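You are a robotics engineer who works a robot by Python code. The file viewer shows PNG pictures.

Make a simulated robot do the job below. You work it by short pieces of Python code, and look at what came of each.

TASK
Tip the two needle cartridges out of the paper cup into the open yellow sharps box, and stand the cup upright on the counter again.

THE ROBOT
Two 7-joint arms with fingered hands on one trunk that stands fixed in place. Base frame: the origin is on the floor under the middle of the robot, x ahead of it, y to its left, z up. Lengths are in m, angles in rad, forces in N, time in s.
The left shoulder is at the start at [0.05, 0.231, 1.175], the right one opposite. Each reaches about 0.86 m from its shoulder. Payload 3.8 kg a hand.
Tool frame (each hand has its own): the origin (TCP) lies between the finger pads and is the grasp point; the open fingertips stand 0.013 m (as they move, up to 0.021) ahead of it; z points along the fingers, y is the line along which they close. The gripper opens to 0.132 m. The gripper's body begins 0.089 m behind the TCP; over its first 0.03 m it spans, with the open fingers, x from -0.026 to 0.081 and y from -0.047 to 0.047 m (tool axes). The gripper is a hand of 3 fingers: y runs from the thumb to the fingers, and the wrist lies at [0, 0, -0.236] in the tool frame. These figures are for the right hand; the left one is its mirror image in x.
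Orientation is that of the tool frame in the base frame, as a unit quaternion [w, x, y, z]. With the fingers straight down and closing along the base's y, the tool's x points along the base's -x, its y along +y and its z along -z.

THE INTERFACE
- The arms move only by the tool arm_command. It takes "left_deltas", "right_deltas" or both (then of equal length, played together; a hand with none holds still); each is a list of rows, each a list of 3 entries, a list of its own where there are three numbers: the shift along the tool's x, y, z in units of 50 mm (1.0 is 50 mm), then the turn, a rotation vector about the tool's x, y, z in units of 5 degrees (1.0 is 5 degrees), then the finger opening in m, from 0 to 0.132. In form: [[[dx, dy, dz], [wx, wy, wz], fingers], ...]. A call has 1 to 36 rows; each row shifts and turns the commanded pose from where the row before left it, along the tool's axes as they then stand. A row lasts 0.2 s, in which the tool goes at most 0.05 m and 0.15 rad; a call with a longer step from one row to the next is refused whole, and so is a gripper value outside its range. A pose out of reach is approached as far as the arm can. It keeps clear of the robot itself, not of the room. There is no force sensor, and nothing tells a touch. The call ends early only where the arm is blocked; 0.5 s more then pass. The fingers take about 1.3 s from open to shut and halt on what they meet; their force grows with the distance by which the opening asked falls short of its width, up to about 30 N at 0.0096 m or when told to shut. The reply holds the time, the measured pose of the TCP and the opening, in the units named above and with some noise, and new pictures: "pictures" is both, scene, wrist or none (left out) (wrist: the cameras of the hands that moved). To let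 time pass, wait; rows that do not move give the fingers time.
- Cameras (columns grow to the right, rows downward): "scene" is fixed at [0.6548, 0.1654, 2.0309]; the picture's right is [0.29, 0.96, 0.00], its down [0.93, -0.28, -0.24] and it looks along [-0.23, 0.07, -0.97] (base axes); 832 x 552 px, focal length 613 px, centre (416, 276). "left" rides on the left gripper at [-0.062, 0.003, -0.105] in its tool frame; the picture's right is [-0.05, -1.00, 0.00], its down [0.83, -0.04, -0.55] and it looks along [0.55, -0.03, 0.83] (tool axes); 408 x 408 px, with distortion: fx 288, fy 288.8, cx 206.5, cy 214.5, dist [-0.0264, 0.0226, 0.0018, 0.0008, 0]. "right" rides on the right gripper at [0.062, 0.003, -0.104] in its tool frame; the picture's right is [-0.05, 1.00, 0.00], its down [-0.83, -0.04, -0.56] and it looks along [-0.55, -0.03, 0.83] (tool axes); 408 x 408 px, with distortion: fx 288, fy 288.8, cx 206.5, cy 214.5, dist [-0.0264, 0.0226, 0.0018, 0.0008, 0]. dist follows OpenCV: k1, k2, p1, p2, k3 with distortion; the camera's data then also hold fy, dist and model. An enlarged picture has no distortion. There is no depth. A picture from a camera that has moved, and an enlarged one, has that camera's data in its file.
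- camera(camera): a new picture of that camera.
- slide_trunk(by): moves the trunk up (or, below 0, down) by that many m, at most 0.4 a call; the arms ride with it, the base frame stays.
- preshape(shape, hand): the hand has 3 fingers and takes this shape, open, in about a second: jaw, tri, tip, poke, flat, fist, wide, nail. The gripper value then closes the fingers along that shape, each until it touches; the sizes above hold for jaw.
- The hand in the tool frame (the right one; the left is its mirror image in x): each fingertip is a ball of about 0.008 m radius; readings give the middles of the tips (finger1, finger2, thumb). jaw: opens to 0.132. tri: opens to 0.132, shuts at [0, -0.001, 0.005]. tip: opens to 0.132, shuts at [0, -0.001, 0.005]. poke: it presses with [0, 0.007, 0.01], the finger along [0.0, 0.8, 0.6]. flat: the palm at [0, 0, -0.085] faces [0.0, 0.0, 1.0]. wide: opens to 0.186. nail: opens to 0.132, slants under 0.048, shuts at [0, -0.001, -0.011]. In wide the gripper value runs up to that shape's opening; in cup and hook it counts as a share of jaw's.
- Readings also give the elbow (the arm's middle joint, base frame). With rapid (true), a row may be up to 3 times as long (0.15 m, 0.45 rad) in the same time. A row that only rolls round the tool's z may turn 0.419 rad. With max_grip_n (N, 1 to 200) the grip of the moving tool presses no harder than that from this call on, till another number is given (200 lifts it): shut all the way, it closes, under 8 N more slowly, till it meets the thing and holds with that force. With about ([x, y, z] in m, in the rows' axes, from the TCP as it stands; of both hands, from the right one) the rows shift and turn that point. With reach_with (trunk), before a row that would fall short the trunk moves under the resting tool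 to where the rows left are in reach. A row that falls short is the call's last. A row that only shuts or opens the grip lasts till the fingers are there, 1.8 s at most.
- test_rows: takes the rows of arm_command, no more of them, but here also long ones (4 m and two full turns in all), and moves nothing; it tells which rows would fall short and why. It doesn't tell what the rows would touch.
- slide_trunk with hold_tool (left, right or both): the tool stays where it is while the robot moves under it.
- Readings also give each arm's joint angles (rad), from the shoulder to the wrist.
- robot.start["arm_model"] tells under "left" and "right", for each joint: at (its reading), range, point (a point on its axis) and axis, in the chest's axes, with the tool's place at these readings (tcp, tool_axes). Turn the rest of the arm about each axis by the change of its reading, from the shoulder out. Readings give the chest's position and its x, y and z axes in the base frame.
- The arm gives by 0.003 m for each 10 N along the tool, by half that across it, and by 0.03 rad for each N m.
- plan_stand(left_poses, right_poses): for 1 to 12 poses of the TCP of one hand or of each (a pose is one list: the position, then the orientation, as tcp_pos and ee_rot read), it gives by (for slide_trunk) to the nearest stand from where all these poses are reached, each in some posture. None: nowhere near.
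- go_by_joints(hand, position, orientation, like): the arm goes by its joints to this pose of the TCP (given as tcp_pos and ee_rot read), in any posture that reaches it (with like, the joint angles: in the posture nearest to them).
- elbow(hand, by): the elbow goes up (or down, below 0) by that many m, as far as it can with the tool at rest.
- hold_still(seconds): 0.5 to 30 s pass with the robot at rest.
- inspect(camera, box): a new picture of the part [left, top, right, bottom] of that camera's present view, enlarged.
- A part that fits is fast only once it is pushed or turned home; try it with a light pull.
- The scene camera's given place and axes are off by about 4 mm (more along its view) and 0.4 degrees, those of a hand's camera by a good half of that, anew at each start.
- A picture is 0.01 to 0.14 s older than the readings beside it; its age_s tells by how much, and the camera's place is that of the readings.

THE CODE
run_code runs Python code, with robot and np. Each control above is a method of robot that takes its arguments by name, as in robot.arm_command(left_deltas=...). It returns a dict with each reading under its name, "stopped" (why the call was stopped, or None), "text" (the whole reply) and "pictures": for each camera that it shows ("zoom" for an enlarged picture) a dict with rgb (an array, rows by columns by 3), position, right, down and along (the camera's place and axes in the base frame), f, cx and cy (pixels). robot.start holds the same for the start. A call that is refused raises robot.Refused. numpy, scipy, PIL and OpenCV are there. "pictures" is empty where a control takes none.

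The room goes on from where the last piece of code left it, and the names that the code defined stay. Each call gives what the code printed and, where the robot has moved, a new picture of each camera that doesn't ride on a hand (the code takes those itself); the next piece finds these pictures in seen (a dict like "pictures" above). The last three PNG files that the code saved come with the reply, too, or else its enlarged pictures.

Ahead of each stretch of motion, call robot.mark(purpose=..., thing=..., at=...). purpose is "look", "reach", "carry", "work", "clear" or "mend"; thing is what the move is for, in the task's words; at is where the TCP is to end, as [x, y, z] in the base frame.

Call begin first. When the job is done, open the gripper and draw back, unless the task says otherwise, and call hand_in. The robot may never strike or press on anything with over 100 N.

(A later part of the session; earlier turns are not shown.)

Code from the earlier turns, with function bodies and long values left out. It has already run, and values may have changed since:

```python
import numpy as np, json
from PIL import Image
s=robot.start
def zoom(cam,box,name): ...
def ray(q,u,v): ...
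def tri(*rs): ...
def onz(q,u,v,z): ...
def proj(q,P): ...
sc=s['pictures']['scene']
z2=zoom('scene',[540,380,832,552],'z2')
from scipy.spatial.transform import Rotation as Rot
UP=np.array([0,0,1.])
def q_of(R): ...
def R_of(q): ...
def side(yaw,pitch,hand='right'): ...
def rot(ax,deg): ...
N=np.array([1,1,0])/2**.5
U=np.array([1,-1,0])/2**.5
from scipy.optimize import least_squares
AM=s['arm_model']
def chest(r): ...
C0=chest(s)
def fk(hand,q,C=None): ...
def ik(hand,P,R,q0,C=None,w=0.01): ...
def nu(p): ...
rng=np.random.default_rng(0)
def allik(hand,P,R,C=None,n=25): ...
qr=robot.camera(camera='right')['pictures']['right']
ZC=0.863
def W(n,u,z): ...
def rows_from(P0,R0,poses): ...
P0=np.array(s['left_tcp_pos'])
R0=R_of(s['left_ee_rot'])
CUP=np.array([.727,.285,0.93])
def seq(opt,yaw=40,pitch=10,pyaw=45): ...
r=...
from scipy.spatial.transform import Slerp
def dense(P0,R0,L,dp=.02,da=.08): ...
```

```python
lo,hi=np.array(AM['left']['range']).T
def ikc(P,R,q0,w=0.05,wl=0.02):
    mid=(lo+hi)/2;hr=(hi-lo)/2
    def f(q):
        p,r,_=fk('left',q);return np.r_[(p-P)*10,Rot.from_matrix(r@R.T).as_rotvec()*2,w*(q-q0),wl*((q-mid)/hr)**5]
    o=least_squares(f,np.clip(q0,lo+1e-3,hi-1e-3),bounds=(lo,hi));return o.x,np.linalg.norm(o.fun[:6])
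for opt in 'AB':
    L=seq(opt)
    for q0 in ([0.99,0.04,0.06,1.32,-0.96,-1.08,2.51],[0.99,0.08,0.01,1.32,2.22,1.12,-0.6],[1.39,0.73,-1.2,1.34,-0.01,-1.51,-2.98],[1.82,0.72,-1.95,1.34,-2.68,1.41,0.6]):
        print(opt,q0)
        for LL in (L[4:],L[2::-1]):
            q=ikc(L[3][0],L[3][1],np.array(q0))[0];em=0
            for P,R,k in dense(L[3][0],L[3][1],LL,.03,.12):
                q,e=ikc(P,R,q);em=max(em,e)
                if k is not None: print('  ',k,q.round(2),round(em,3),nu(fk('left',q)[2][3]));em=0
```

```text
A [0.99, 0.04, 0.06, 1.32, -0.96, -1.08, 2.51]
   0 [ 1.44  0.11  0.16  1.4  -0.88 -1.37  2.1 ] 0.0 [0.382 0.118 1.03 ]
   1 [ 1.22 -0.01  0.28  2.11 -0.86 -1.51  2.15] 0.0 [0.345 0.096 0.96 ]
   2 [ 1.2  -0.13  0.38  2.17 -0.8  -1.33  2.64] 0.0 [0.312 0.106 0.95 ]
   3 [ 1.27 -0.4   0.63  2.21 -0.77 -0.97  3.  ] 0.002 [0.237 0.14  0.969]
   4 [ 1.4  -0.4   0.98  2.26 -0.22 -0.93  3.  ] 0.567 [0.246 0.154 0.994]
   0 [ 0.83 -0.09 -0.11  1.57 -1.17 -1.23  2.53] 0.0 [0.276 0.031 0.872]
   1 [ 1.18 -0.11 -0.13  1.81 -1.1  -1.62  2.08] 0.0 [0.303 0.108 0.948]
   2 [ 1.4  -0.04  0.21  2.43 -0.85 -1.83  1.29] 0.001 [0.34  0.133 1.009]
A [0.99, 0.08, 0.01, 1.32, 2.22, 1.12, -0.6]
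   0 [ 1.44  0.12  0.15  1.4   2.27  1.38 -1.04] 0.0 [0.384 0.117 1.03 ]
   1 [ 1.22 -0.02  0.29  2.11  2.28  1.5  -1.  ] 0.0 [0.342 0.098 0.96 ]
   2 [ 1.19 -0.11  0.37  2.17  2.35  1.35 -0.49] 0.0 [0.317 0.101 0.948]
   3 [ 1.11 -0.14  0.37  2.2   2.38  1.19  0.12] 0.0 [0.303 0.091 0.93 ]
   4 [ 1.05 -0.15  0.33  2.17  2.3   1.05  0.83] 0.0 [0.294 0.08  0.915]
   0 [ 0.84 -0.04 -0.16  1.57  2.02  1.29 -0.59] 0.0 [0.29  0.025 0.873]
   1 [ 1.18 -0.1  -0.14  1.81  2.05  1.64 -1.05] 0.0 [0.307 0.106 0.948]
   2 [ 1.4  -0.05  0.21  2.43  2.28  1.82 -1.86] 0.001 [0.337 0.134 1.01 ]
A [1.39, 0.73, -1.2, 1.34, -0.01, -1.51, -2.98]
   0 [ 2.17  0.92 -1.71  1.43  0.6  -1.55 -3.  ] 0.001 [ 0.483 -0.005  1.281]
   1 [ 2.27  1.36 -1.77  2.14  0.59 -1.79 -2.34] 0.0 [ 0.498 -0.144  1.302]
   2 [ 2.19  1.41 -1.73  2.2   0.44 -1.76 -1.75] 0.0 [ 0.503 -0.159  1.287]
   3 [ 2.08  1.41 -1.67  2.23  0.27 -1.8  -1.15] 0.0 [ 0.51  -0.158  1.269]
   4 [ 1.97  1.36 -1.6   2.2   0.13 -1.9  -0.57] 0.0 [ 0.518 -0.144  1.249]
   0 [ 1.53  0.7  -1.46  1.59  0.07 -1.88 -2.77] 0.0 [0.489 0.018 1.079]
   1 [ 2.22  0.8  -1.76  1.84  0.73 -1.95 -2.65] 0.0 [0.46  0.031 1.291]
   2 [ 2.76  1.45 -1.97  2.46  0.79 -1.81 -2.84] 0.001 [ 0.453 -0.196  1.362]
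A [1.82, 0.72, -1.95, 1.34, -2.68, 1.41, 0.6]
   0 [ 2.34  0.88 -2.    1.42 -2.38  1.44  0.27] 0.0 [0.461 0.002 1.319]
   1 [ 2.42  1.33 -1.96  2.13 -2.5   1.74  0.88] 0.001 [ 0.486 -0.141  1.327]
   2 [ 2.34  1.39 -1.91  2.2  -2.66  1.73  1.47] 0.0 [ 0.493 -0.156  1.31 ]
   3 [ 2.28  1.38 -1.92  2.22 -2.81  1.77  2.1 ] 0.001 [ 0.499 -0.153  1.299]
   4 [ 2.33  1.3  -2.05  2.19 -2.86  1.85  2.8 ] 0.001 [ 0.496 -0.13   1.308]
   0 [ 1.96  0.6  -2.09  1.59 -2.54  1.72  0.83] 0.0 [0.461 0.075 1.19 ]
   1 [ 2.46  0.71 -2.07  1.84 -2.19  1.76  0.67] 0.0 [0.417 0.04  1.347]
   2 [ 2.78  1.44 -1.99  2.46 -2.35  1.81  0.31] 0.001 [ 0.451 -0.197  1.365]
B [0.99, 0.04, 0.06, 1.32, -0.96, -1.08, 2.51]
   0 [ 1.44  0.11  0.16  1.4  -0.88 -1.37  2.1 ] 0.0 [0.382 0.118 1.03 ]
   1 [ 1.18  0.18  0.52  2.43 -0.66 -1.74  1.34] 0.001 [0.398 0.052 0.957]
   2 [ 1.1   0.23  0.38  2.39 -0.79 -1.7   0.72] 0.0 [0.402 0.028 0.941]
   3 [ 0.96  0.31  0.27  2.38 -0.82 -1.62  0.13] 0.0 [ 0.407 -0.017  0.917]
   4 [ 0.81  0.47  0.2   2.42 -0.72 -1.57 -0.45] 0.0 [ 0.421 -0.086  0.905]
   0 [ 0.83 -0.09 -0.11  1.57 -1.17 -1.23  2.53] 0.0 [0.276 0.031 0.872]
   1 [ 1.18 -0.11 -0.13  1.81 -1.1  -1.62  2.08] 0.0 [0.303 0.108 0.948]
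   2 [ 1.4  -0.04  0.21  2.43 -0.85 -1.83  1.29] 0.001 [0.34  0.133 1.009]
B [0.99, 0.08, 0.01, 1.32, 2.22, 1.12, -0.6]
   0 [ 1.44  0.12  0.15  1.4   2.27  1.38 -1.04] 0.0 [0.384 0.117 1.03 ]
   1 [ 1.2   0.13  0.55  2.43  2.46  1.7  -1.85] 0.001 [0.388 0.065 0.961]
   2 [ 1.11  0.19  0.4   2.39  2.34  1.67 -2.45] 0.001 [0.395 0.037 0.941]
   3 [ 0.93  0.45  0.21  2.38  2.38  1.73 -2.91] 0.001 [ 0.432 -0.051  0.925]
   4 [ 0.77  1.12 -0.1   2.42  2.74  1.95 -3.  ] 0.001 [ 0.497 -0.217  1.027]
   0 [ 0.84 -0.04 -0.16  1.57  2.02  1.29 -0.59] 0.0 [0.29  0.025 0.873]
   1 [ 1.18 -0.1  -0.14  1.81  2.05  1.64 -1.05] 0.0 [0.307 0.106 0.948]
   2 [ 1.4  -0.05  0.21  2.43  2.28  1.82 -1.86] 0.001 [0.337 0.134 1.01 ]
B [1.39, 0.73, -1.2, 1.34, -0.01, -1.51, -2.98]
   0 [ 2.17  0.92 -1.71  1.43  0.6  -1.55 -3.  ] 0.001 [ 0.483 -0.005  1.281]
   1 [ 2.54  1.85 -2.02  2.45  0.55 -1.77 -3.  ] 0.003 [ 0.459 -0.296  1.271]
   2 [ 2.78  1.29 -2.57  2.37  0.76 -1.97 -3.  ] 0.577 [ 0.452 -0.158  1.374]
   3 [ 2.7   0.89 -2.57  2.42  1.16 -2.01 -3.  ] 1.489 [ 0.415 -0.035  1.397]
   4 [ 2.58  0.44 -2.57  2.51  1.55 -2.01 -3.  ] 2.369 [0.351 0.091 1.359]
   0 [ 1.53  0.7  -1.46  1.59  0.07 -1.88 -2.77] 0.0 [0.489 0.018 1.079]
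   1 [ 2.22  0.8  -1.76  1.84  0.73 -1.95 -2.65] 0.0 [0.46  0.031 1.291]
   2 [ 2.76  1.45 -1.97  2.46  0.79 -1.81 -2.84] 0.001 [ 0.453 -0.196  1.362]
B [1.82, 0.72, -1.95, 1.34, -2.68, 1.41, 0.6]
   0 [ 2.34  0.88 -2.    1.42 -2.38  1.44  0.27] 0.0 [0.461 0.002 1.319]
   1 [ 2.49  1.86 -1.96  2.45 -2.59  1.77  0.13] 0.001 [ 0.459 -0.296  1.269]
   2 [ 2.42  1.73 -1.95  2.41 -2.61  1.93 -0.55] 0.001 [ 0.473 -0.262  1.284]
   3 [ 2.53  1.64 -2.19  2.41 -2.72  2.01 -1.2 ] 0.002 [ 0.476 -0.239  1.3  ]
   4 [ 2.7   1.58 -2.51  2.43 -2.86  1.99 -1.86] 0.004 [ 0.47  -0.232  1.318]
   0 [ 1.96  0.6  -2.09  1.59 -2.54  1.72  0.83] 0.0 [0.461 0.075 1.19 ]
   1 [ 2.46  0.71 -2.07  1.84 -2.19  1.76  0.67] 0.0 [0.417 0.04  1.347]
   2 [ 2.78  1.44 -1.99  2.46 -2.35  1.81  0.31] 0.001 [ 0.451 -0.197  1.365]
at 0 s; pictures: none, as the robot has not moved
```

```python
def body(hand,q,g=.132):
    P,R,pts=fk(hand,q);sg=1 if hand=='right' else -1;S=[]
    def seg(a,b,r,n,nm):
        for t in np.linspace(0,1,n): S.append((a+(b-a)*t,r,nm))
    T=lambda x,y,z:P+R@np.array([sg*x,y,z])
    seg(pts[1],pts[3],.06,6,'upper');seg(pts[3],pts[5],.05,7,'fore');seg(pts[5],T(0,0,-.12),.047,4,'palm')
    S.append((T(.062,0,-.105),.026,'cam'))
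    for x,sy in((.012,1),(-.012,1),(0,-1)): seg(T(x,sy*.035,-.09),T(x,sy*(g/2+.008),.008),.013,5,'fing')
    return S
def boxd(p,lo_,hi_):
    p=np.array([p@N,p@U,p[2]]);d=np.maximum(np.maximum(np.array(lo_)-p,p-np.array(hi_)),0);return np.linalg.norm(d)
OBS={'box':([.576,-.4,.86],[.75,.2,1.125]),'cab':([.635,-.7,1.35],[1.1,.22,2.2]),'counter':([.46,-1,0],[1.1,1.5,.865])}
RB=body('right',s['right_joint angles'])
def clear(q,g=.132):
    S=body('left',q,g);o={}
    for k,(a,b) in OBS.items(): o[k]=min((round(boxd(p,a,b)-r,3),nm) for p,r,nm in S)
    o['right']=min((round(np.linalg.norm(p-p2)-r-r2,3),nm,n2) for p,r,nm in S for p2,r2,n2 in RB)
    return o
qs=np.array(s['left_joint angles'])
def jpath(q1,show=True):
    best={}
    for t in np.linspace(0,1,21):
        q=qs+(q1-qs)*t;c=clear(q)
        for k in c: best[k]=min(best.get(k,(9,)),c[k])
        if show and round(t*20)%2==0:
            P,R,pts=fk('left',q);print('   ',round(t,1),nu(P),'z',R[:,2].round(2),'elb',pts[3].round(2),'wr',pts[5].round(2))
    print('  ',{k:tuple(map(str,v)) for k,v in best.items()})
for nm,P,R in [('wp',np.array([.48,.30,1.28]),side(30,5,'left')),('mid',W(.56,.25,1.2),side(35,5,'left')),('pre',W(.60,.31,1.0),side(40,10,'left'))]:
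    for q0 in ([1.4,-.04,.21,2.43,-.85,-1.83,1.29],[1.4,-.05,.21,2.43,2.28,1.82,-1.86]):
        q1,e=ikc(P,R,np.array(q0));print(nm,q1.round(2),round(e,3));jpath(q1)
```

```text
wp [ 1.41 -0.07  0.22  2.43 -0.86 -1.81  1.27] 0.0
    0.0 [ 0.505 -0.032  1.349] z [ 0. -0. -1.] elb [0.22 0.15 1.44] wr [0.33 0.38 1.59]
    0.1 [ 0.525 -0.031  1.32 ] z [ 0.06  0.01 -1.  ] elb [0.26 0.14 1.41] wr [0.34 0.39 1.56]
    0.2 [ 0.545 -0.031  1.297] z [ 0.13  0.08 -0.99] elb [0.29 0.14 1.37] wr [0.33 0.39 1.53]
    0.3 [ 0.564 -0.032  1.283] z [ 0.21  0.18 -0.96] elb [0.32 0.14 1.33] wr [0.33 0.38 1.51]
    0.4 [ 0.582 -0.032  1.276] z [ 0.29  0.32 -0.9 ] elb [0.34 0.14 1.29] wr [0.32 0.36 1.49]
    0.5 [ 0.597 -0.027  1.276] z [ 0.36  0.46 -0.81] elb [0.35 0.13 1.25] wr [0.32 0.33 1.47]
    0.6 [ 0.606 -0.014  1.281] z [ 0.44  0.58 -0.68] elb [0.36 0.13 1.2 ] wr [0.31 0.3  1.44]
    0.7 [0.608 0.008 1.287] z [ 0.53  0.66 -0.53] elb [0.37 0.14 1.15] wr [0.31 0.27 1.41]
    0.8 [0.601 0.041 1.292] z [ 0.64  0.68 -0.37] elb [0.36 0.14 1.1 ] wr [0.3  0.24 1.38]
    0.9 [0.583 0.082 1.29 ] z [ 0.75  0.62 -0.21] elb [0.35 0.14 1.06] wr [0.29 0.21 1.34]
    1.0 [0.552 0.127 1.28 ] z [ 0.86  0.5  -0.09] elb [0.33 0.14 1.01] wr [0.28 0.18 1.3 ]
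   {'box': ('0.127', 'fing'), 'cab': ('0.014', 'cam'), 'counter': ('0.133', 'upper'), 'right': ('-0.019', 'upper', 'fing')}
wp [ 1.41 -0.08  0.23  2.43  2.27  1.8  -1.88] 0.001
    0.0 [ 0.505 -0.032  1.349] z [ 0. -0. -1.] elb [0.22 0.15 1.44] wr [0.33 0.38 1.59]
    0.1 [ 0.628 -0.008  1.351] z [ 0.44  0.25 -0.86] elb [0.26 0.14 1.41] wr [0.34 0.39 1.56]
    0.2 [ 0.719 -0.012  1.423] z [ 0.71  0.54 -0.45] elb [0.29 0.14 1.37] wr [0.33 0.39 1.53]
    0.3 [ 0.734 -0.047  1.533] z [0.67 0.74 0.1 ] elb [0.32 0.14 1.33] wr [0.33 0.38 1.51]
    0.4 [ 0.664 -0.095  1.622] z [0.34 0.75 0.56] elb [0.34 0.13 1.29] wr [0.32 0.36 1.49]
    0.5 [ 0.553 -0.14   1.64 ] z [-0.11  0.67  0.73] elb [0.35 0.13 1.25] wr [0.32 0.33 1.47]
    0.6 [ 0.473 -0.176  1.583] z [-0.44  0.67  0.6 ] elb [0.36 0.13 1.2 ] wr [0.31 0.3  1.44]
    0.7 [ 0.469 -0.185  1.491] z [-0.46  0.82  0.33] elb [0.37 0.13 1.15] wr [0.31 0.27 1.41]
    0.8 [ 0.525 -0.137  1.41 ] z [-0.12  0.98  0.14] elb [0.36 0.13 1.1 ] wr [0.3  0.24 1.38]
    0.9 [ 0.575 -0.02   1.349] z [0.42 0.91 0.04] elb [0.35 0.13 1.06] wr [0.29 0.21 1.34]
    1.0 [0.552 0.127 1.28 ] z [ 0.86  0.5  -0.09] elb [0.33 0.14 1.01] wr [0.28 0.18 1.3 ]
   {'box': ('0.129', 'fing'), 'cab': ('-0.032', 'palm'), 'counter': ('0.135', 'upper'), 'right': ('-0.02', 'upper', 'fing')}
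mid [ 1.16 -0.11 -0.06  2.07 -1.03 -1.56  1.83] 0.002
    0.0 [ 0.505 -0.032  1.349] z [ 0. -0. -1.] elb [0.22 0.15 1.44] wr [0.33 0.38 1.59]
    0.1 [ 0.534 -0.036  1.326] z [ 0.03  0.09 -1.  ] elb [0.26 0.14 1.4 ] wr [0.34 0.38 1.56]
    0.2 [ 0.56  -0.041  1.31 ] z [ 0.06  0.23 -0.97] elb [0.3  0.14 1.36] wr [0.35 0.37 1.54]
    0.3 [ 0.584 -0.043  1.303] z [ 0.08  0.39 -0.92] elb [0.33 0.14 1.31] wr [0.36 0.35 1.52]
    0.4 [ 0.604 -0.036  1.302] z [ 0.11  0.56 -0.82] elb [0.35 0.14 1.26] wr [0.38 0.32 1.5 ]
    0.5 [ 0.62  -0.018  1.304] z [ 0.16  0.71 -0.69] elb [0.36 0.14 1.21] wr [0.39 0.28 1.47]
    0.6 [0.631 0.015 1.305] z [ 0.23  0.82 -0.52] elb [0.37 0.14 1.15] wr [0.4  0.24 1.43]
    0.7 [0.633 0.062 1.298] z [ 0.35  0.87 -0.36] elb [0.36 0.14 1.09] wr [0.41 0.2  1.38]
    0.8 [0.624 0.121 1.28 ] z [ 0.5   0.84 -0.22] elb [0.35 0.14 1.04] wr [0.41 0.16 1.33]
    0.9 [0.601 0.186 1.247] z [ 0.66  0.74 -0.12] elb [0.32 0.14 0.99] wr [0.4  0.12 1.28]
    1.0 [0.56 0.25 1.2 ] z [ 0.82  0.57 -0.09] elb [0.29 0.14 0.94] wr [0.38 0.08 1.22]
   {'box': ('0.049', 'fing'), 'cab': ('0.001', 'cam'), 'counter': ('0.115', 'upper'), 'right': ('-0.019', 'upper', 'fing')}
mid [ 1.16 -0.12 -0.05  2.07  2.11  1.55 -1.32] 0.002
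    0.0 [ 0.505 -0.032  1.349] z [ 0. -0. -1.] elb [0.22 0.15 1.44] wr [0.33 0.38 1.59]
    0.1 [ 0.627 -0.007  1.355] z [ 0.4   0.28 -0.87] elb [0.26 0.14 1.4 ] wr [0.34 0.38 1.56]
    0.2 [0.718 0.006 1.424] z [ 0.67  0.56 -0.49] elb [0.3  0.14 1.36] wr [0.35 0.37 1.54]
    0.3 [0.741 0.014 1.532] z [0.72 0.69 0.06] elb [0.33 0.14 1.31] wr [0.36 0.35 1.52]
    0.4 [0.688 0.026 1.627] z [0.54 0.63 0.56] elb [0.35 0.13 1.26] wr [0.38 0.32 1.5 ]
    0.5 [0.593 0.033 1.665] z [0.22 0.48 0.85] elb [0.36 0.13 1.21] wr [0.39 0.28 1.47]
    0.6 [0.515 0.026 1.638] z [-0.08  0.44  0.89] elb [0.37 0.13 1.15] wr [0.4  0.24 1.43]
    0.7 [0.498 0.019 1.567] z [-0.19  0.59  0.78] elb [0.36 0.14 1.09] wr [0.41 0.2  1.38]
    0.8 [0.538 0.048 1.471] z [0.02 0.8  0.6 ] elb [0.34 0.14 1.04] wr [0.41 0.16 1.33]
    0.9 [0.581 0.135 1.351] z [0.45 0.83 0.32] elb [0.32 0.14 0.99] wr [0.4  0.12 1.27]
    1.0 [0.56 0.25 1.2 ] z [ 0.82  0.57 -0.09] elb [0.29 0.14 0.94] wr [0.38 0.08 1.22]
   {'box': ('0.049', 'fing'), 'cab': ('-0.034', 'palm'), 'counter': ('0.118', 'upper'), 'right': ('-0.019', 'upper', 'fing')}
pre [ 0.91 -0.09 -0.14  1.65 -1.13 -1.35  2.41] 0.004
    0.0 [ 0.505 -0.032  1.349] z [ 0. -0. -1.] elb [0.22 0.15 1.44] wr [0.33 0.38 1.59]
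    0.1 [ 0.545 -0.037  1.329] z [ 0.    0.15 -0.99] elb [0.27 0.14 1.4 ] wr [0.36 0.38 1.56]
    0.2 [ 0.58  -0.042  1.316] z [-0.01  0.33 -0.94] elb [0.31 0.14 1.35] wr [0.38 0.36 1.54]
    0.3 [ 0.612 -0.039  1.309] z [-0.03  0.53 -0.85] elb [0.34 0.14 1.29] wr [0.41 0.34 1.51]
    0.4 [ 0.64  -0.023  1.305] z [-0.04  0.7  -0.71] elb [0.36 0.15 1.23] wr [0.44 0.3  1.47]
    0.5 [0.664 0.008 1.297] z [-0.    0.85 -0.53] elb [0.37 0.15 1.17] wr [0.48 0.26 1.42]
    0.6 [0.681 0.056 1.278] z [ 0.09  0.93 -0.35] elb [0.37 0.15 1.1 ] wr [0.5  0.22 1.36]
    0.7 [0.689 0.118 1.24 ] z [ 0.23  0.95 -0.2 ] elb [0.35 0.16 1.04] wr [0.52 0.18 1.29]
    0.8 [0.682 0.187 1.18 ] z [ 0.41  0.91 -0.11] elb [0.32 0.16 0.98] wr [0.52 0.14 1.21]
    0.9 [0.654 0.254 1.098] z [ 0.6  0.8 -0.1] elb [0.28 0.16 0.93] wr [0.5  0.09 1.12]
    1.0 [0.6  0.31 1.  ] z [ 0.75  0.63 -0.17] elb [0.23 0.17 0.89] wr [0.47 0.06 1.04]
   {'box': ('-0.013', 'fing'), 'cab': ('-0.026', 'cam'), 'counter': ('0.097', 'upper'), 'right': ('-0.013', 'upper', 'fing')}
pre [ 0.9  -0.1  -0.14  1.65  2.01  1.35 -0.73] 0.004
    0.0 [ 0.505 -0.032  1.349] z [ 0. -0. -1.] elb [0.22 0.15 1.44] wr [0.33 0.38 1.59]
    0.1 [ 6.300e-01 -1.000e-03  1.353e+00] z [ 0.36  0.3  -0.88] elb [0.27 0.14 1.4 ] wr [0.36 0.38 1.56]
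    0.2 [0.726 0.03  1.412] z [ 0.63  0.56 -0.54] elb [0.31 0.14 1.35] wr [0.38 0.36 1.54]
    0.3 [0.765 0.075 1.498] z [ 0.76  0.65 -0.05] elb [0.34 0.14 1.29] wr [0.41 0.34 1.51]
    0.4 [0.74  0.133 1.572] z [0.73 0.54 0.42] elb [0.36 0.14 1.23] wr [0.45 0.3  1.47]
    0.5 [0.676 0.185 1.599] z [0.56 0.35 0.75] elb [0.37 0.15 1.17] wr [0.48 0.26 1.42]
    0.6 [0.616 0.214 1.572] z [0.36 0.26 0.89] elb [0.37 0.15 1.1 ] wr [0.5  0.22 1.36]
    0.7 [0.595 0.223 1.499] z [0.26 0.36 0.9 ] elb [0.35 0.16 1.04] wr [0.52 0.18 1.29]
    0.8 [0.617 0.237 1.381] z [0.36 0.56 0.74] elb [0.32 0.16 0.98] wr [0.52 0.14 1.21]
    0.9 [0.64  0.273 1.211] z [0.61 0.7  0.38] elb [0.28 0.16 0.93] wr [0.5  0.09 1.12]
    1.0 [0.6  0.31 1.  ] z [ 0.75  0.63 -0.17] elb [0.23 0.16 0.89] wr [0.47 0.06 1.04]
   {'box': ('0.006', 'fing'), 'cab': ('-0.047', 'palm'), 'counter': ('0.098', 'upper'), 'right': ('-0.013', 'upper', 'fing')}
at 0 s; pictures: none, as the robot has not moved
```

```python
OBS['cab']=([.645,-.7,1.25],[1.1,.22,2.2])
RBp=np.array([p for p,r,n in RB]);RBr=np.array([r for p,r,n in RB])
def clearv(q,g=.132):
    S=body('left',q,g);p=np.array([a for a,_,_ in S]);r=np.array([a for _,a,_ in S]);pn=np.c_[p@N,p@U,p[:,2]];o=[]
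    for k,(a,b) in OBS.items():
        d=np.maximum(np.maximum(np.array(a)-pn,pn-np.array(b)),0);o.append((np.linalg.norm(d,axis=1)-r).min())
    o.append((np.linalg.norm(p[:,None]-RBp[None],axis=2)-r[:,None]-RBr[None]).min());return np.array(o)
def ik_j2(P,R,q0,j2):
    def f(q):
        p,r,_=fk('left',q);return np.r_[(p-P)*10,Rot.from_matrix(r@R.T).as_rotvec()*2,(q[1]-j2)*.3]
    o=least_squares(f,np.clip(q0,lo+1e-3,hi-1e-3),bounds=(lo,hi),max_nfev=40);return o.x,np.linalg.norm(o.fun)
print('start',clearv(qs).round(3))
res=[]
import itertools,time
t0=time.time()
for (n,u,z),yaw,pit,j2 in itertools.product([(.52,.15,1.3),(.52,.25,1.28),(.56,.2,1.3),(.55,.3,1.25),(.5,.3,1.3)],[0,12,25],[5,18],[.4,.7]):
    q1,e=ik_j2(W(n,u,z),side(yaw,pit,'left'),np.array([1.5,j2,-.3,2.2,-.6,-1.8,1.8]),j2)
    if e>.02: continue
    c=np.min([clearv(qs+(q1-qs)*t) for t in np.linspace(.05,1,15)],axis=0)
    res.append((c.min(),(n,u,z),yaw,pit,q1,c))
for r_ in sorted(res,key=lambda a:-a[0])[:25]: print(r_[1:4],r_[4].round(2),r_[5].round(3),nu(fk('left',r_[4])[2][3]))
print(time.time()-t0)
```

```text
start [0.203 0.066 0.346 0.048]
((0.55, 0.3, 1.25), 25, 5) [ 1.56  0.68 -0.64  2.   -0.12 -2.01  2.56] [ 0.024 -0.008  0.185 -0.001] [0.492 0.025 1.11 ]
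((0.52, 0.25, 1.28), 0, 5) [ 1.33  0.4   0.02  2.33  0.04 -1.89  1.9 ] [ 0.066 -0.013  0.095  0.021] [0.448 0.046 1.019]
((0.52, 0.25, 1.28), 0, 5) [ 1.35  0.7  -0.14  2.33  0.25 -1.84  2.23] [ 0.016 -0.013  0.135  0.037] [ 0.5   -0.018  1.06 ]
((0.52, 0.25, 1.28), 12, 5) [ 1.39  0.4  -0.15  2.28 -0.23 -1.98  1.98] [ 0.069 -0.013  0.111  0.008] [0.446 0.06  1.035]
((0.52, 0.25, 1.28), 12, 5) [ 1.46  0.71 -0.35  2.28  0.05 -2.01  2.35] [ 0.016 -0.013  0.166  0.009] [5.000e-01 1.000e-03 1.091e+00]
((0.56, 0.2, 1.3), 12, 5) [ 1.38  0.4   0.09  2.31 -0.15 -1.97  1.78] [ 0.064 -0.013  0.111  0.021] [0.451 0.054 1.036]
((0.56, 0.2, 1.3), 12, 5) [ 1.38  0.7  -0.07  2.31  0.11 -1.98  2.13] [ 0.015 -0.013  0.145  0.037] [ 0.501 -0.015  1.07 ]
((0.56, 0.2, 1.3), 25, 5) [ 1.42  0.36 -0.06  2.23 -0.47 -2.01  1.81] [ 0.076 -0.013  0.119  0.013] [0.44  0.072 1.043]
((0.55, 0.3, 1.25), 0, 5) [ 1.29  0.7  -0.25  2.18  0.17 -1.63  2.28] [ 0.019 -0.013  0.118  0.036] [ 0.496 -0.025  1.043]
((0.55, 0.3, 1.25), 0, 18) [ 1.4   0.4  -0.01  2.07  0.11 -1.91  1.93] [ 0.066 -0.013  0.117  0.021] [0.45  0.059 1.041]
((0.55, 0.3, 1.25), 0, 18) [ 1.44  0.7  -0.22  2.07  0.38 -1.83  2.26] [ 0.016 -0.013  0.16   0.038] [ 0.5   -0.003  1.085]
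((0.55, 0.3, 1.25), 12, 5) [ 1.32  0.4  -0.21  2.12 -0.25 -1.77  2.08] [ 0.07  -0.013  0.089  0.021] [0.443 0.049 1.013]
((0.55, 0.3, 1.25), 12, 5) [ 1.42  0.7  -0.44  2.13 -0.01 -1.82  2.43] [ 0.019 -0.013  0.149  0.017] [ 0.497 -0.002  1.074]
((0.55, 0.3, 1.25), 12, 18) [ 1.46  0.4  -0.16  2.01 -0.1  -1.99  2.06] [ 0.069 -0.013  0.133  0.019] [0.447 0.071 1.057]
((0.55, 0.3, 1.25), 12, 18) [ 1.54  0.7  -0.4   2.02  0.24 -1.97  2.43] [ 0.019 -0.013  0.187  0.019] [0.497 0.014 1.112]
((0.55, 0.3, 1.25), 25, 5) [ 1.41  0.4  -0.37  1.99 -0.45 -1.91  2.21] [ 0.073 -0.013  0.116  0.012] [0.442 0.067 1.04 ]
((0.5, 0.3, 1.3), 0, 5) [ 1.44  0.4  -0.13  2.19 -0.01 -1.86  2.02] [ 0.068 -0.013  0.127  0.001] [0.448 0.068 1.052]
((0.5, 0.3, 1.3), 0, 5) [ 1.51  0.7  -0.33  2.2   0.23 -1.83  2.36] [ 0.017 -0.013  0.179  0.   ] [0.499 0.009 1.104]
((0.5, 0.3, 1.3), 0, 18) [ 1.65  0.7  -0.31  2.06  0.45 -1.98  2.36] [ 0.023 -0.013  0.22   0.009] [0.496 0.024 1.145]
((0.55, 0.3, 1.25), 0, 5) [ 1.25  0.4  -0.05  2.18 -0.   -1.65  1.96] [ 0.067 -0.018  0.071  0.02 ] [0.443 0.033 0.995]
((0.56, 0.2, 1.3), 0, 5) [ 1.35  0.4   0.27  2.33  0.15 -1.93  1.71] [ 0.061 -0.023  0.103  0.022] [0.454 0.045 1.028]
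((0.56, 0.2, 1.3), 0, 5) [ 1.29  0.7   0.13  2.32  0.36 -1.84  2.04] [ 0.015 -0.026  0.125  0.036] [ 0.501 -0.033  1.05 ]
((0.5, 0.3, 1.3), 12, 5) [ 1.52  0.4  -0.29  2.12 -0.23 -1.98  2.11] [ 0.072 -0.011  0.149 -0.034] [0.444 0.081 1.073]
((0.5, 0.3, 1.3), 12, 5) [ 1.65  0.7  -0.54  2.13  0.1  -2.    2.5 ] [ 0.024 -0.004  0.216 -0.034] [0.493 0.028 1.141]
3.9917550086975098
at 0 s; pictures: none, as the robot has not moved
```

```python
CABS=[([.68-.13*(zb_-1.25),-.7,zb_],[1.1,.149+.25*(zb_-1.25),2.2]) for zb_ in (1.25,1.3,1.35,1.4,1.45,1.5,1.55)]
def clearv(q,g=.132,names=False):
    S=body('left',q,g);p=np.array([a for a,_,_ in S]);r=np.array([a for _,a,_ in S]);pn=np.c_[p@N,p@U,p[:,2]];o=[]
    bd=lambda a,b:np.linalg.norm(np.maximum(np.maximum(np.array(a)-pn,pn-np.array(b)),0),axis=1)-r
    o=[bd(*OBS['box']),np.min([bd(*c) for c in CABS],axis=0),bd(*OBS['counter']),(np.linalg.norm(p[:,None]-RBp[None],axis=2)-r[:,None]-RBr[None]).min(1)]
    if names: return [(round(float(a.min()),3),S[a.argmin()][2]) for a in o]
    return np.array([a.min() for a in o])
res=[];t0=time.time()
for (n,u,z),yaw,pit,j2 in itertools.product([(.48,.15,1.3),(.52,.15,1.28),(.52,.2,1.25),(.52,.25,1.25),(.48,.2,1.25),(.55,.3,1.22),(.56,.25,1.25)],[0,10,20,30],[0,10],[.3,.42,.55]):
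    q1,e=ik_j2(W(n,u,z),side(yaw,pit,'left'),np.array([1.5,j2,-.3,2.2,-.6,-1.8,1.8]),j2)
    if e>.02: continue
    c=np.min([clearv(qs+(q1-qs)*t) for t in np.linspace(.05,1,15)],axis=0)
    res.append((c.min(),(n,u,z),yaw,pit,q1,c))
for r_ in sorted(res,key=lambda a:-a[0])[:20]: print(r_[1:4],r_[4].round(2),r_[5].round(3),nu(fk('left',r_[4])[2][3]))
q1=sorted(res,key=lambda a:-a[0])[0][4]
for t in np.linspace(0,1,11):
    q=qs+(q1-qs)*t;P,R,pts=fk('left',q);print(nu(P),R[:,2].round(2),pts[3].round(2),clearv(q,names=True))
```

```text
((0.52, 0.2, 1.25), 20, 0) [ 1.24  0.42 -0.22  2.44 -0.45 -1.99  1.97] [0.066 0.003 0.07  0.022] [0.444 0.031 0.994]
((0.52, 0.2, 1.25), 20, 0) [ 1.22  0.3  -0.16  2.44 -0.53 -1.93  1.84] [0.088 0.002 0.06  0.013] [0.417 0.05  0.977]
((0.56, 0.25, 1.25), 30, 10) [ 1.39  0.3  -0.2   2.06 -0.59 -2.    1.98] [0.091 0.001 0.105 0.01 ] [0.422 0.082 1.026]
((0.52, 0.2, 1.25), 30, 0) [ 1.27  0.3  -0.28  2.33 -0.75 -1.99  1.89] [ 0.091  0.019  0.072 -0.   ] [0.417 0.062 0.989]
((0.52, 0.25, 1.25), 10, 10) [ 1.34  0.3  -0.08  2.3  -0.24 -2.    1.88] [ 0.088 -0.001  0.09   0.013] [0.424 0.07  1.011]
((0.52, 0.25, 1.25), 20, 0) [ 1.26  0.3  -0.26  2.28 -0.56 -1.87  1.97] [ 0.09  -0.001  0.07   0.004] [0.417 0.06  0.987]
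((0.55, 0.3, 1.22), 30, 0) [ 1.43  0.55 -0.63  1.98 -0.45 -1.97  2.48] [ 0.047 -0.003  0.129  0.013] [0.469 0.039 1.054]
((0.55, 0.3, 1.22), 30, 10) [ 1.42  0.38 -0.41  1.93 -0.48 -2.01  2.26] [ 0.074 -0.004  0.115  0.019] [0.437 0.073 1.039]
((0.52, 0.25, 1.25), 20, 0) [ 1.3   0.42 -0.33  2.28 -0.47 -1.93  2.1 ] [ 0.068 -0.004  0.084 -0.001] [0.444 0.043 1.008]
((0.52, 0.25, 1.25), 20, 0) [ 1.35  0.55 -0.42  2.28 -0.35 -1.99  2.24] [ 0.045 -0.001  0.11  -0.006] [0.471 0.023 1.035]
((0.55, 0.3, 1.22), 30, 10) [ 1.39  0.3  -0.35  1.93 -0.57 -1.96  2.18] [ 0.074 -0.007  0.104  0.013] [0.419 0.084 1.024]
((0.56, 0.25, 1.25), 30, 0) [ 1.37  0.55 -0.44  2.12 -0.47 -1.98  2.27] [ 0.045 -0.008  0.116  0.008] [0.471 0.027 1.041]
((0.55, 0.3, 1.22), 30, 0) [ 1.35  0.42 -0.5   1.98 -0.59 -1.89  2.32] [ 0.071 -0.008  0.095  0.022] [0.443 0.053 1.019]
((0.52, 0.2, 1.25), 10, 0) [ 1.18  0.3  -0.01  2.51 -0.27 -1.87  1.8 ] [ 0.085 -0.01   0.05   0.014] [0.417 0.039 0.966]
((0.52, 0.25, 1.25), 30, 0) [ 1.33  0.3  -0.37  2.16 -0.73 -1.95  2.03] [ 0.093  0.013  0.086 -0.012] [0.417 0.073 1.004]
((0.56, 0.25, 1.25), 30, 0) [ 1.28  0.3  -0.25  2.12 -0.69 -1.82  2.02] [ 0.09  -0.012  0.074  0.012] [0.418 0.063 0.993]
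((0.56, 0.25, 1.25), 20, 10) [ 1.34  0.3  -0.1   2.16 -0.41 -1.94  1.9 ] [ 0.088 -0.012  0.092  0.013] [0.424 0.072 1.013]
((0.52, 0.2, 1.25), 0, 10) [ 1.25  0.6   0.07  2.46  0.29 -2.01  2.06] [ 0.031 -0.013  0.099  0.032] [ 0.484 -0.013  1.024]
((0.52, 0.2, 1.25), 10, 0) [ 1.18  0.42 -0.07  2.51 -0.2  -1.9   1.93] [ 0.064 -0.013  0.055  0.021] [0.444 0.016 0.979]
((0.52, 0.2, 1.25), 10, 0) [ 1.19  0.55 -0.13  2.51 -0.12 -1.92  2.07] [ 0.042 -0.013  0.073  0.029] [ 0.469 -0.009  0.998]
[ 0.505 -0.032  1.349] [ 0. -0. -1.] [0.22 0.15 1.44] [(0.203, 'fing'), (0.079, 'cam'), (0.346, 'upper'), (0.048, 'upper')]
[ 0.533 -0.044  1.32 ] [ 0.1  -0.02 -1.  ] [0.26 0.16 1.41] [(0.171, 'fing'), (0.048, 'cam'), (0.343, 'upper'), (0.028, 'upper')]
[ 0.559 -0.06   1.303] [ 0.21  0.06 -0.98] [0.3  0.17 1.38] [(0.15, 'fing'), (0.035, 'cam'), (0.34, 'upper'), (0.021, 'upper')]
[ 0.583 -0.076  1.301] [ 0.3   0.21 -0.93] [0.33 0.18 1.34] [(0.143, 'fing'), (0.033, 'cam'), (0.336, 'upper'), (0.028, 'upper')]
[ 0.602 -0.088  1.311] [ 0.37  0.41 -0.83] [0.35 0.2  1.29] [(0.147, 'fing'), (0.031, 'fing'), (0.332, 'upper'), (0.055, 'upper')]
[ 0.614 -0.087  1.333] [ 0.42  0.61 -0.67] [0.37 0.21 1.25] [(0.145, 'upper'), (0.006, 'fing'), (0.311, 'upper'), (0.095, 'upper')]
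[ 0.617 -0.064  1.357] [ 0.48  0.75 -0.47] [0.38 0.23 1.2 ] [(0.104, 'upper'), (0.003, 'fing'), (0.273, 'upper'), (0.118, 'fore')]
[ 0.611 -0.017  1.372] [ 0.56  0.79 -0.24] [0.38 0.24 1.15] [(0.076, 'upper'), (0.012, 'fing'), (0.221, 'upper'), (0.106, 'fore')]
[0.595 0.051 1.365] [ 0.68  0.73 -0.06] [0.38 0.26 1.09] [(0.067, 'upper'), (0.043, 'fing'), (0.169, 'upper'), (0.071, 'fore')]
[0.566 0.129 1.325] [0.82 0.57 0.04] [0.36 0.28 1.04] [(0.066, 'upper'), (0.071, 'fing'), (0.118, 'upper'), (0.031, 'fore')]
[0.52 0.2  1.25] [ 0.94  0.34 -0.  ] [0.34 0.29 0.99] [(0.072, 'upper'), (0.108, 'fing'), (0.07, 'upper'), (0.047, 'fore')]
at 0 s; pictures: none, as the robot has not moved
```

```python
from scipy.optimize import minimize, differential_evolution
TS=np.linspace(.1,1,10)
def score(q1):
    c=np.min([clearv(qs+(q1-qs)*t) for t in TS],axis=0)
    P,R,pts=fk('left',q1)
    Rg=side(40,10,'left')
    ang=np.linalg.norm(Rot.from_matrix(R@Rg.T).as_rotvec())
    return c,P,R,ang
def cost(q1,wa):
    c,P,R,ang=score(q1)
    m=np.minimum(c-np.array([.05,.045,.05,.028]),0)
    return 30*np.sum(-m)+wa*ang+.5*np.linalg.norm(P-W(.58,.31,1.05))
bnds=[(.8,1.9),(0,1.0),(-1.2,.8),(1.5,2.4),(-2,.5),(-1.95,-.5),(.3,2.7)]
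t0=time.time()
for wa,x0 in [(.3,[1.24,.42,-.22,2.4,-.45,-1.95,1.97]),(.3,[1.3,.5,-.5,2.2,-1,-1.9,1.5]),(.1,[1.2,.6,-.3,2.3,-1.2,-1.9,2.]),(.3,[1.,.5,-.6,2.,-1.,-1.9,2.4])]:
    o=minimize(cost,x0,args=(wa,),bounds=bnds,method='Nelder-Mead',options=dict(maxfev=500))
    c,P,R,ang=score(o.x);print(o.x.round(2),round(o.fun,2),c.round(3),nu(P),'z',R[:,2].round(2),'up',(-R[:,0]).round(2),round(ang,2),time.time()-t0)
```

```text
[ 1.37  0.5  -0.16  2.4  -1.15 -1.95  1.41] 0.39 [0.05  0.045 0.115 0.027] [0.534 0.025 1.346] z [0.47 0.85 0.23] up [-0.03 -0.25  0.97] 0.56 4.763900518417358
[ 1.14  0.54 -0.48  2.39 -1.13 -1.92  1.39] 0.38 [0.051 0.045 0.052 0.028] [0.521 0.118 1.262] z [0.62 0.72 0.33] up [ 0.23 -0.56  0.79] 0.79 9.782435178756714
[ 1.22  0.52 -0.31  2.4  -1.26 -1.95  1.59] 0.26 [0.05  0.045 0.072 0.027] [0.529 0.045 1.3  ] z [0.43 0.85 0.29] up [-0.04 -0.3   0.95] 0.62 13.456952571868896
[ 1.15  0.54 -0.49  2.34 -1.21 -1.91  1.78] 0.34 [0.05  0.045 0.054 0.028] [0.522 0.114 1.269] z [0.55 0.75 0.37] up [-0.07 -0.4   0.92] 0.63 17.961524724960327
at 0 s; pictures: none, as the robot has not moved
```

```python
def ps(*poses):
    return robot.plan_stand(left_poses=[list(map(float,P))+q_of(R) for P,R in poses])['text']
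qw=np.array([1.22,0.52,-0.31,2.38,-1.26,-1.92,1.59]);Pw,Rw,_=fk('left',qw)
print('start',ps((P0,R0)),'wp',ps((Pw,Rw)))
for yaw in (30,40,45):
  for pit in (0,10,20):
    print(yaw,pit,ps((CUP,side(yaw,pit,'left'))),ps((CUP+UP*.1,side(yaw,pit,'left'))),ps((CUP+UP*.28,side(yaw,pit,'left'))),'pour',[ps((W(.655,.0,1.21),rot(N,a)@side(yaw,pit,'left'))) for a in (0,90,135)])
for pit in (0,10,20):
  for yaw in (30,45,58):
    for a,u in ((0,.0),(90,-.005),(135,.04)):
        R=rot(N,a)@side(yaw,pit,'left');out=[]
        for j2 in (0,.2,.4,.6,.8):
            q,e=ik_j2(W(.655,u,1.21),R,np.array([1.1,j2,.3,2.3,-.7,-1.7,1.4-a/70]),j2)
            if e<.01: out.append((j2,round(q[3],2),round(q[5],2),round(clearv(q,.08)[2],3)))
        print(pit,yaw,a,[tuple(map(float,o)) for o in out])
```

```text
start by: 0.0 wp by: 0.0
30 0 by: -0.1 by: 0.0 by: 0.0 pour ['by: 0.0', 'by: 0.0', 'by: 0.0']
30 10 by: -0.1 by: 0.0 by: 0.0 pour ['by: 0.0', 'by: 0.0', 'by: 0.0']
30 20 by: -0.1 by: 0.0 by: 0.0 pour ['by: 0.0', 'by: 0.0', 'by: 0.0']
40 0 by: -0.1 by: -0.1 by: -0.1 pour ['by: 0.0', 'by: 0.0', 'by: 0.0']
40 10 by: -0.1 by: -0.1 by: -0.1 pour ['by: 0.0', 'by: 0.0', 'by: 0.0']
40 20 by: -0.1 by: -0.1 by: 0.0 pour ['by: 0.0', 'by: 0.0', 'by: 0.0']
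45 0 by: -0.1 by: -0.1 by: -0.1 pour ['by: 0.0', 'by: 0.0', 'by: 0.0']
45 10 by: -0.1 by: -0.1 by: -0.1 pour ['by: 0.0', 'by: 0.0', 'by: 0.0']
45 20 by: -0.1 by: -0.1 by: 0.0 pour ['by: 0.0', 'by: 0.0', 'by: 0.0']
0 30 0 []
0 30 90 [(0.0, 2.41, -1.67, 0.111), (0.2, 2.4, -1.84, 0.066), (0.4, 2.39, -1.98, 0.049)]
0 30 135 [(0.0, 2.24, -1.55, 0.086), (0.2, 2.24, -1.74, 0.051), (0.4, 2.23, -1.91, 0.042)]
0 45 0 [(0.0, 2.48, -1.41, 0.07), (0.2, 2.48, -1.54, 0.028), (0.4, 2.47, -1.66, 0.004), (0.6, 2.47, -1.77, 0.008), (0.8, 2.46, -1.85, 0.036)]
0 45 90 [(0.0, 2.49, -1.41, 0.07), (0.2, 2.49, -1.55, 0.028), (0.4, 2.48, -1.66, 0.003), (0.6, 2.48, -1.77, 0.007), (0.8, 2.47, -1.84, 0.035)]
0 45 135 [(0.0, 2.4, -1.38, 0.072), (0.2, 2.4, -1.53, 0.03), (0.4, 2.39, -1.67, 0.008), (0.6, 2.39, -1.78, 0.017), (0.8, 2.39, -1.88, 0.049)]
0 58 0 [(0.0, 2.35, -1.34, 0.072), (0.2, 2.35, -1.53, 0.031), (0.4, 2.35, -1.7, 0.009), (0.6, 2.35, -1.86, 0.02), (0.8, 2.34, -1.99, 0.053)]
0 58 90 [(0.0, 2.49, -1.07, 0.08), (0.2, 2.48, -1.2, 0.044), (0.4, 2.48, -1.32, 0.012), (0.6, 2.48, -1.44, -0.007), (0.8, 2.47, -1.55, 0.01)]
0 58 135 [(0.0, 2.48, -1.2, 0.074), (0.2, 2.47, -1.29, 0.035), (0.4, 2.47, -1.38, 0.004), (0.6, 2.46, -1.46, -0.007), (0.8, 2.46, -1.54, 0.017)]
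10 30 0 [(0.0, 2.5, -1.76, 0.123), (0.2, 2.49, -1.87, 0.061), (0.4, 2.48, -1.92, 0.032), (0.6, 2.48, -1.94, 0.03), (0.8, 2.47, -1.91, 0.047)]
10 30 90 [(0.0, 2.32, -1.6, 0.1), (0.2, 2.32, -1.79, 0.061), (0.4, 2.31, -1.96, 0.049)]
10 30 135 [(0.0, 2.18, -1.42, 0.078), (0.2, 2.18, -1.62, 0.04), (0.4, 2.18, -1.81, 0.028), (0.6, 2.18, -1.98, 0.049)]
10 45 0 [(0.0, 2.44, -1.6, 0.09), (0.2, 2.43, -1.76, 0.048), (0.4, 2.42, -1.89, 0.03), (0.6, 2.42, -1.99, 0.039)]
10 45 90 [(0.0, 2.4, -1.35, 0.071), (0.2, 2.39, -1.53, 0.03), (0.4, 2.39, -1.69, 0.007), (0.6, 2.39, -1.83, 0.016), (0.8, 2.39, -1.96, 0.048)]
10 45 135 [(0.0, 2.34, -1.2, 0.075), (0.2, 2.33, -1.38, 0.033), (0.4, 2.33, -1.54, 0.003), (0.6, 2.33, -1.7, 0.008), (0.8, 2.33, -1.84, 0.044)]
10 58 0 [(0.0, 2.31, -1.52, 0.085), (0.2, 2.31, -1.71, 0.047), (0.4, 2.3, -1.89, 0.035)]
10 58 90 [(0.0, 2.4, -1.06, 0.081), (0.2, 2.39, -1.23, 0.041), (0.4, 2.39, -1.4, 0.006), (0.6, 2.39, -1.56, -0.007), (0.8, 2.39, -1.71, 0.02)]
10 58 135 [(0.0, 2.41, -0.97, 0.088), (0.2, 2.4, -1.11, 0.048), (0.4, 2.4, -1.25, 0.012), (0.6, 2.4, -1.38, -0.008), (0.8, 2.4, -1.51, 0.014)]
20 30 0 [(0.0, 2.41, -1.82, 0.182), (0.2, 2.4, -2.01, 0.113)]
20 30 90 [(0.0, 2.21, -1.55, 0.096), (0.2, 2.2, -1.76, 0.06), (0.4, 2.2, -1.95, 0.052)]
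20 30 135 [(0.0, 2.1, -1.31, 0.075), (0.2, 2.1, -1.52, 0.035), (0.4, 2.1, -1.72, 0.019), (0.6, 2.1, -1.91, 0.04)]
20 45 0 [(0.0, 2.35, -1.72, 0.13), (0.2, 2.35, -1.91, 0.085)]
20 45 90 [(0.0, 2.28, -1.33, 0.073), (0.2, 2.27, -1.53, 0.033), (0.4, 2.27, -1.72, 0.013), (0.6, 2.27, -1.9, 0.027)]
20 45 135 [(0.0, 2.24, -1.07, 0.081), (0.2, 2.24, -1.27, 0.038), (0.4, 2.23, -1.46, 0.003), (0.6, 2.23, -1.64, 0.004), (0.8, 2.24, -1.81, 0.041)]
20 58 0 [(0.0, 2.24, -1.65, 0.116), (0.2, 2.24, -1.86, 0.079)]
20 58 90 [(0.0, 2.28, -1.09, 0.079), (0.2, 2.27, -1.3, 0.036), (0.4, 2.27, -1.49, 0.003), (0.6, 2.27, -1.68, 0.001), (0.8, 2.27, -1.85, 0.035)]
20 58 135 [(0.0, 2.3, -0.8, 0.088), (0.2, 2.3, -0.99, 0.056), (0.4, 2.3, -1.17, 0.016), (0.6, 2.29, -1.35, -0.008), (0.8, 2.3, -1.52, 0.014)]
at 0 s; pictures: scene
```

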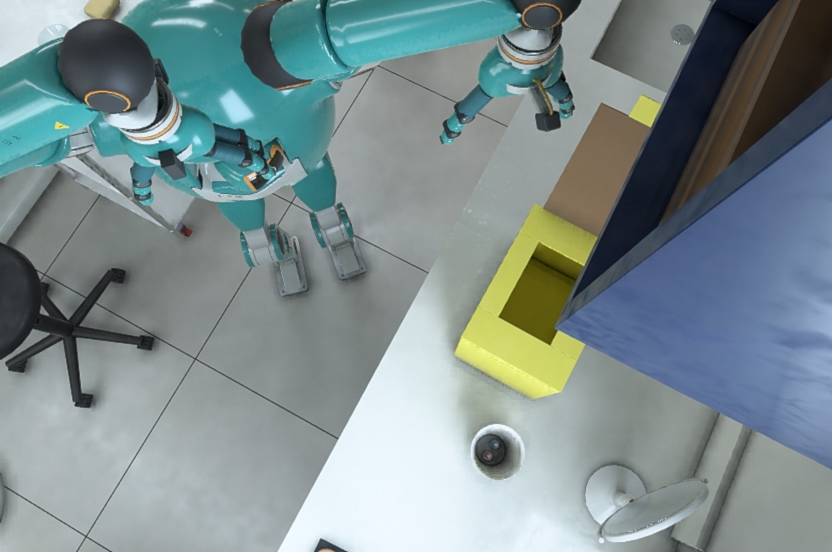

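```python
qw=np.array([1.19,0.53,-0.47,2.34,-1.17,-1.94,1.78]);Pw,Rw,_=fk('left',qw)
print(Pw.round(3),nu(Pw),Rw.round(2))
for t in np.linspace(0,1,11):
    q=qs+(q1*0+qw-qs)*t;P,R,pts=fk('left',q)
    d=P-P0;l=(Pw-P0)/np.linalg.norm(Pw-P0)
    print(nu(P),round(np.linalg.norm(d-(d@l)*l),3),R[:,2].round(2),pts[3].round(2),clearv(q,names=True))
for j2 in (.3,.4,.65):
    q,e=ik_j2(Pw,Rw,qw,j2);print(q.round(2),round(e,3),np.min([clearv(qs+(q-qs)*t) for t in TS],axis=0).round(3))
print(ps((Pw,Rw)))
```

```text
[0.451 0.29  1.275] [0.524 0.114 1.275] [[ 0.08 -0.82  0.56]
 [ 0.35  0.55  0.76]
 [-0.93  0.13  0.33]]
[ 0.505 -0.032  1.349] 0.001 [ 0. -0. -1.] [0.22 0.15 1.44] [(0.203, 'fing'), (0.079, 'cam'), (0.346, 'upper'), (0.048, 'upper')]
[ 0.527 -0.064  1.323] 0.043 [ 0.04  0.02 -1.  ] [0.26 0.16 1.41] [(0.178, 'fing'), (0.051, 'cam'), (0.343, 'upper'), (0.031, 'upper')]
[ 0.541 -0.096  1.309] 0.075 [ 0.07  0.11 -0.99] [0.3  0.18 1.38] [(0.165, 'fing'), (0.045, 'cam'), (0.339, 'upper'), (0.028, 'upper')]
[ 0.55  -0.124  1.308] 0.092 [ 0.09  0.27 -0.96] [0.33 0.19 1.34] [(0.158, 'fing'), (0.051, 'cam'), (0.336, 'upper'), (0.038, 'upper')]
[ 0.553 -0.142  1.318] 0.095 [ 0.08  0.48 -0.87] [0.35 0.21 1.29] [(0.169, 'fing'), (0.067, 'fing'), (0.33, 'upper'), (0.068, 'upper')]
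[ 0.554 -0.145  1.337] 0.084 [ 0.05  0.69 -0.72] [0.37 0.23 1.24] [(0.134, 'upper'), (0.05, 'fing'), (0.307, 'upper'), (0.109, 'upper')]
[ 0.552 -0.128  1.359] 0.066 [ 0.03  0.86 -0.5 ] [0.38 0.25 1.19] [(0.09, 'upper'), (0.044, 'fing'), (0.268, 'upper'), (0.117, 'fore')]
[ 0.55  -0.088  1.373] 0.052 [ 0.05  0.97 -0.24] [0.38 0.26 1.14] [(0.061, 'upper'), (0.044, 'fing'), (0.216, 'upper'), (0.089, 'fore')]
[ 0.546 -0.029  1.37 ] 0.047 [0.15 0.99 0.03] [0.37 0.28 1.09] [(0.052, 'upper'), (0.055, 'fing'), (0.163, 'upper'), (0.031, 'fore')]
[0.539 0.043 1.339] 0.036 [0.33 0.91 0.24] [0.35 0.3  1.04] [(0.051, 'upper'), (0.077, 'fing'), (0.111, 'upper'), (0.017, 'fore')]
[0.524 0.114 1.275] 0.0 [0.56 0.76 0.33] [0.32 0.32 0.99] [(0.057, 'upper'), (0.121, 'fing'), (0.063, 'upper'), (0.083, 'fore')]
[ 1.1   0.3  -0.33  2.33 -1.28 -1.69  1.69] 0.0 [0.09  0.032 0.035 0.013]
[ 1.13  0.4  -0.39  2.34 -1.24 -1.8   1.72] 0.0 [0.072 0.037 0.04  0.019]
[ 1.22  0.59 -0.52  2.34 -1.13 -2.01  1.81] 0.017 [0.041 0.046 0.079 0.013]
by: 0.0
at 0 s; pictures: scene
```

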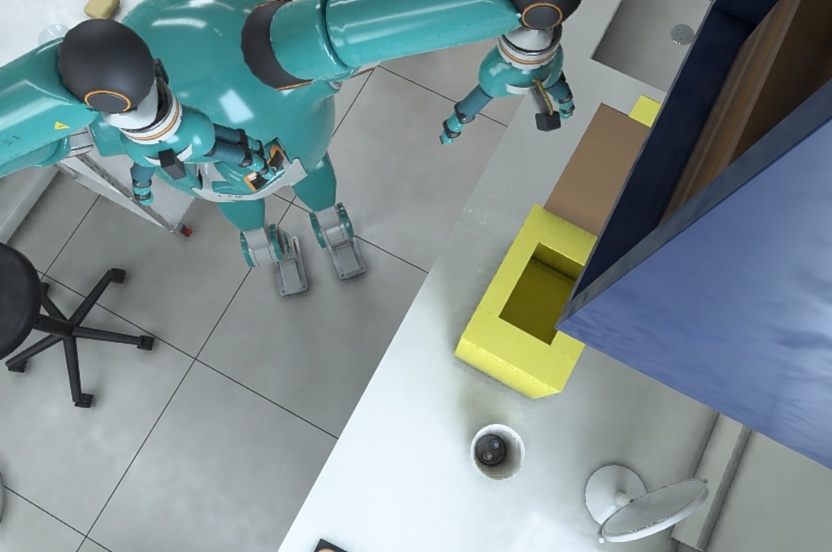

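```python
qw=np.array([1.16,0.53,-0.44,2.36,-1.19,-1.92,1.74]);Pw,Rw,_=fk('left',qw)
c=np.min([clearv(qs+(qw-qs)*t) for t in np.linspace(0,1,41)],axis=0);print(c.round(3),nu(Pw))
assert c.min()>.02
robot.mark(purpose='reach',thing='paper cup',at=Pw.round(3).tolist())
r=robot.go_by_joints(hand='left',position=Pw.tolist(),orientation=q_of(Rw),like=qw.tolist())
print(r['text'])
def cam(c,name=None):
    q=robot.camera(camera=c)['pictures'][c];im=Image.fromarray(q['rgb'])
    if c!='scene': im=im.resize((816,816),Image.BICUBIC)
    im.save((name or c)+'.png');return q
l1=cam('left')
```

```text
[0.051 0.042 0.056 0.019] [0.527 0.101 1.274]
Traceback (most recent call last):
  File "code16", line 4, in <module>
    assert c.min()>.02
           ^^^^^^^^^^^
AssertionError
at 0 s; pictures: none, as the robot has not moved
```

```python
TS=np.r_[np.linspace(.1,.7,7),np.linspace(.76,1,9)]
for x0 in (qw,[1.2,.52,-.3,2.38,-1.2,-1.92,1.6]):
    o=minimize(cost,x0,args=(.3,),bounds=[(.8,1.9),(0,1.0),(-1.2,.8),(1.5,2.42),(-2,.5),(-1.93,-.5),(.3,2.7)],method='Nelder-Mead',options=dict(maxfev=700))
    c,P,R,ang=score(o.x);print(o.x.round(3),round(o.fun,2),c.round(3),nu(P),'z',R[:,2].round(2),'up',(-R[:,0]).round(2),round(ang,2))
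```

```text
[ 1.133  0.534 -0.416  2.371 -1.32  -1.929  1.776] 0.37 [0.05  0.045 0.05  0.028] [0.524 0.065 1.272] z [0.43 0.84 0.34] up [-0.12 -0.32  0.94] 0.66
[ 1.203  0.522 -0.336  2.42  -1.241 -1.928  1.659] 0.38 [0.05  0.045 0.068 0.027] [0.524 0.053 1.3  ] z [0.47 0.83 0.31] up [-0.11 -0.3   0.95] 0.61
at 0 s; pictures: none, as the robot has not moved
```

```python
qw=np.array([1.16,0.53,-0.39,2.39,-1.29,-1.925,1.73]);Pw,Rw,_=fk('left',qw)
c=np.min([clearv(qs+(qw-qs)*t) for t in np.linspace(0,1,41)],axis=0);print(c.round(3),nu(Pw))
assert c.min()>.022
robot.mark(purpose='reach',thing='paper cup',at=Pw.round(3).tolist())
r=robot.go_by_joints(hand='left',position=Pw.tolist(),orientation=q_of(Rw),like=qw.tolist())
print(r['text'])
def cam(c,name=None):
    q=robot.camera(camera=c)['pictures'][c];im=Image.fromarray(q['rgb'])
    if c!='scene': im=im.resize((816,816),Image.BICUBIC)
    im.save((name or c)+'.png');return q
l1=cam('left')
```

```text
[0.05  0.045 0.057 0.025] [0.524 0.062 1.284]
Traceback (most recent call last):
  File "code18", line 6, in <module>
    r=robot.go_by_joints(hand='left',position=Pw.tolist(),orientation=q_of(Rw),like=qw.tolist())
Refused: it found no way there; nothing moved
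at 0 s; pictures: scene
```

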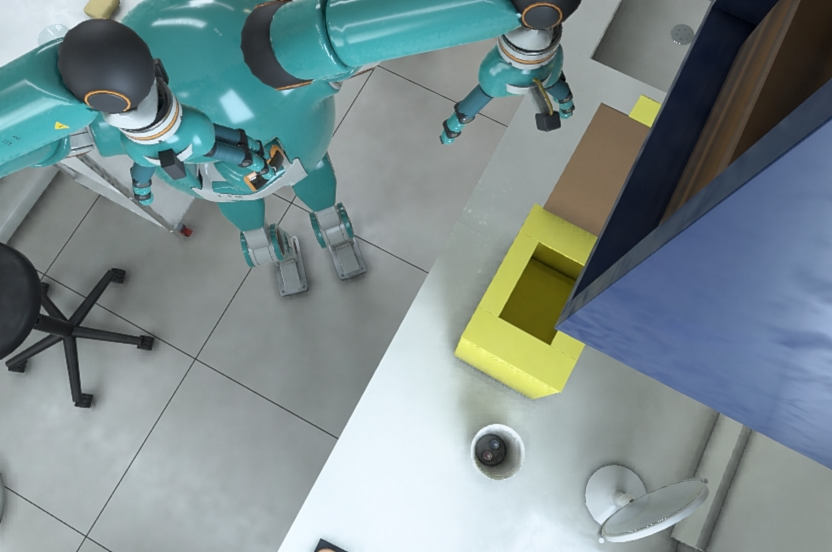

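```python
PR0=np.array(s['right_tcp_pos']);RR0=R_of(s['right_ee_rot'])
def smooth(P0,R0,P1,R1,n,g0,g1=None):
    g1=g0 if g1 is None else g1
    sl=Slerp([0,1],Rot.from_matrix([R0,R1]));out=[]
    for i in range(1,n+1):
        t=i/n;e=.5*t+.5*(t*t*(3-2*t));out.append((P0+(P1-P0)*e,sl(e).as_matrix(),g0+(g1-g0)*e))
    return out
RR1=rot(UP,45)@rot([0,1,0],-30)@RR0;PR1=np.array([.35,-.13,1.37])
rowsR=rows_from(PR0,RR0,smooth(PR0,RR0,PR1,RR1,9,.132))
print(max(np.linalg.norm(r_[1]) for r_ in rowsR)*5,max(np.linalg.norm(r_[0]) for r_ in rowsR)*50)
print(robot.test_rows(right_deltas=rowsR)['text'])
qR,e=ik('right',PR1,RR1,np.array(s['right_joint angles']),w=.05);print(qR.round(2),e,fk('right',qR)[2].round(2))
camq=dict(position=PR1+RR1@[.062,.003,-.104],right=RR1@[-.05,1,0],down=RR1@[-.83,-.04,-.56],along=RR1@[-.55,-.03,.83],f=288,cx=206.5,cy=214.5)
for z in (1.25,1.35,1.45,1.55): print(proj(camq,onz(sc,557,329,z)))
print(proj(camq,[.517,.412,1.12]),proj(camq,CUP))
```

```text
7.432635065612956 20.322046818770133
every row is in reach
right fingertips at the last pose, as now bent (base frame): [[0.292, -0.082, 1.361], [0.306, -0.067, 1.373], [0.404, -0.18, 1.368]]
[ 2.57  1.31 -1.05  1.68  2.22 -1.78 -1.08] 0.002113296199353093 [[ 0.03 -0.17  1.14]
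 [ 0.05 -0.23  1.17]
 [ 0.1  -0.3   1.23]
 [ 0.21 -0.43  1.37]
 [ 0.24 -0.37  1.45]
 [ 0.27 -0.21  1.57]
 [ 0.29 -0.19  1.53]]
[301.178025  263.1469657]
[298.7967442  310.11196759]
[295.88628679 366.9257207 ]
[292.27385236 437.04211504]
[326.13495441 204.72284044] [219.78961234 158.64242544]
at 0 s; pictures: scene
```

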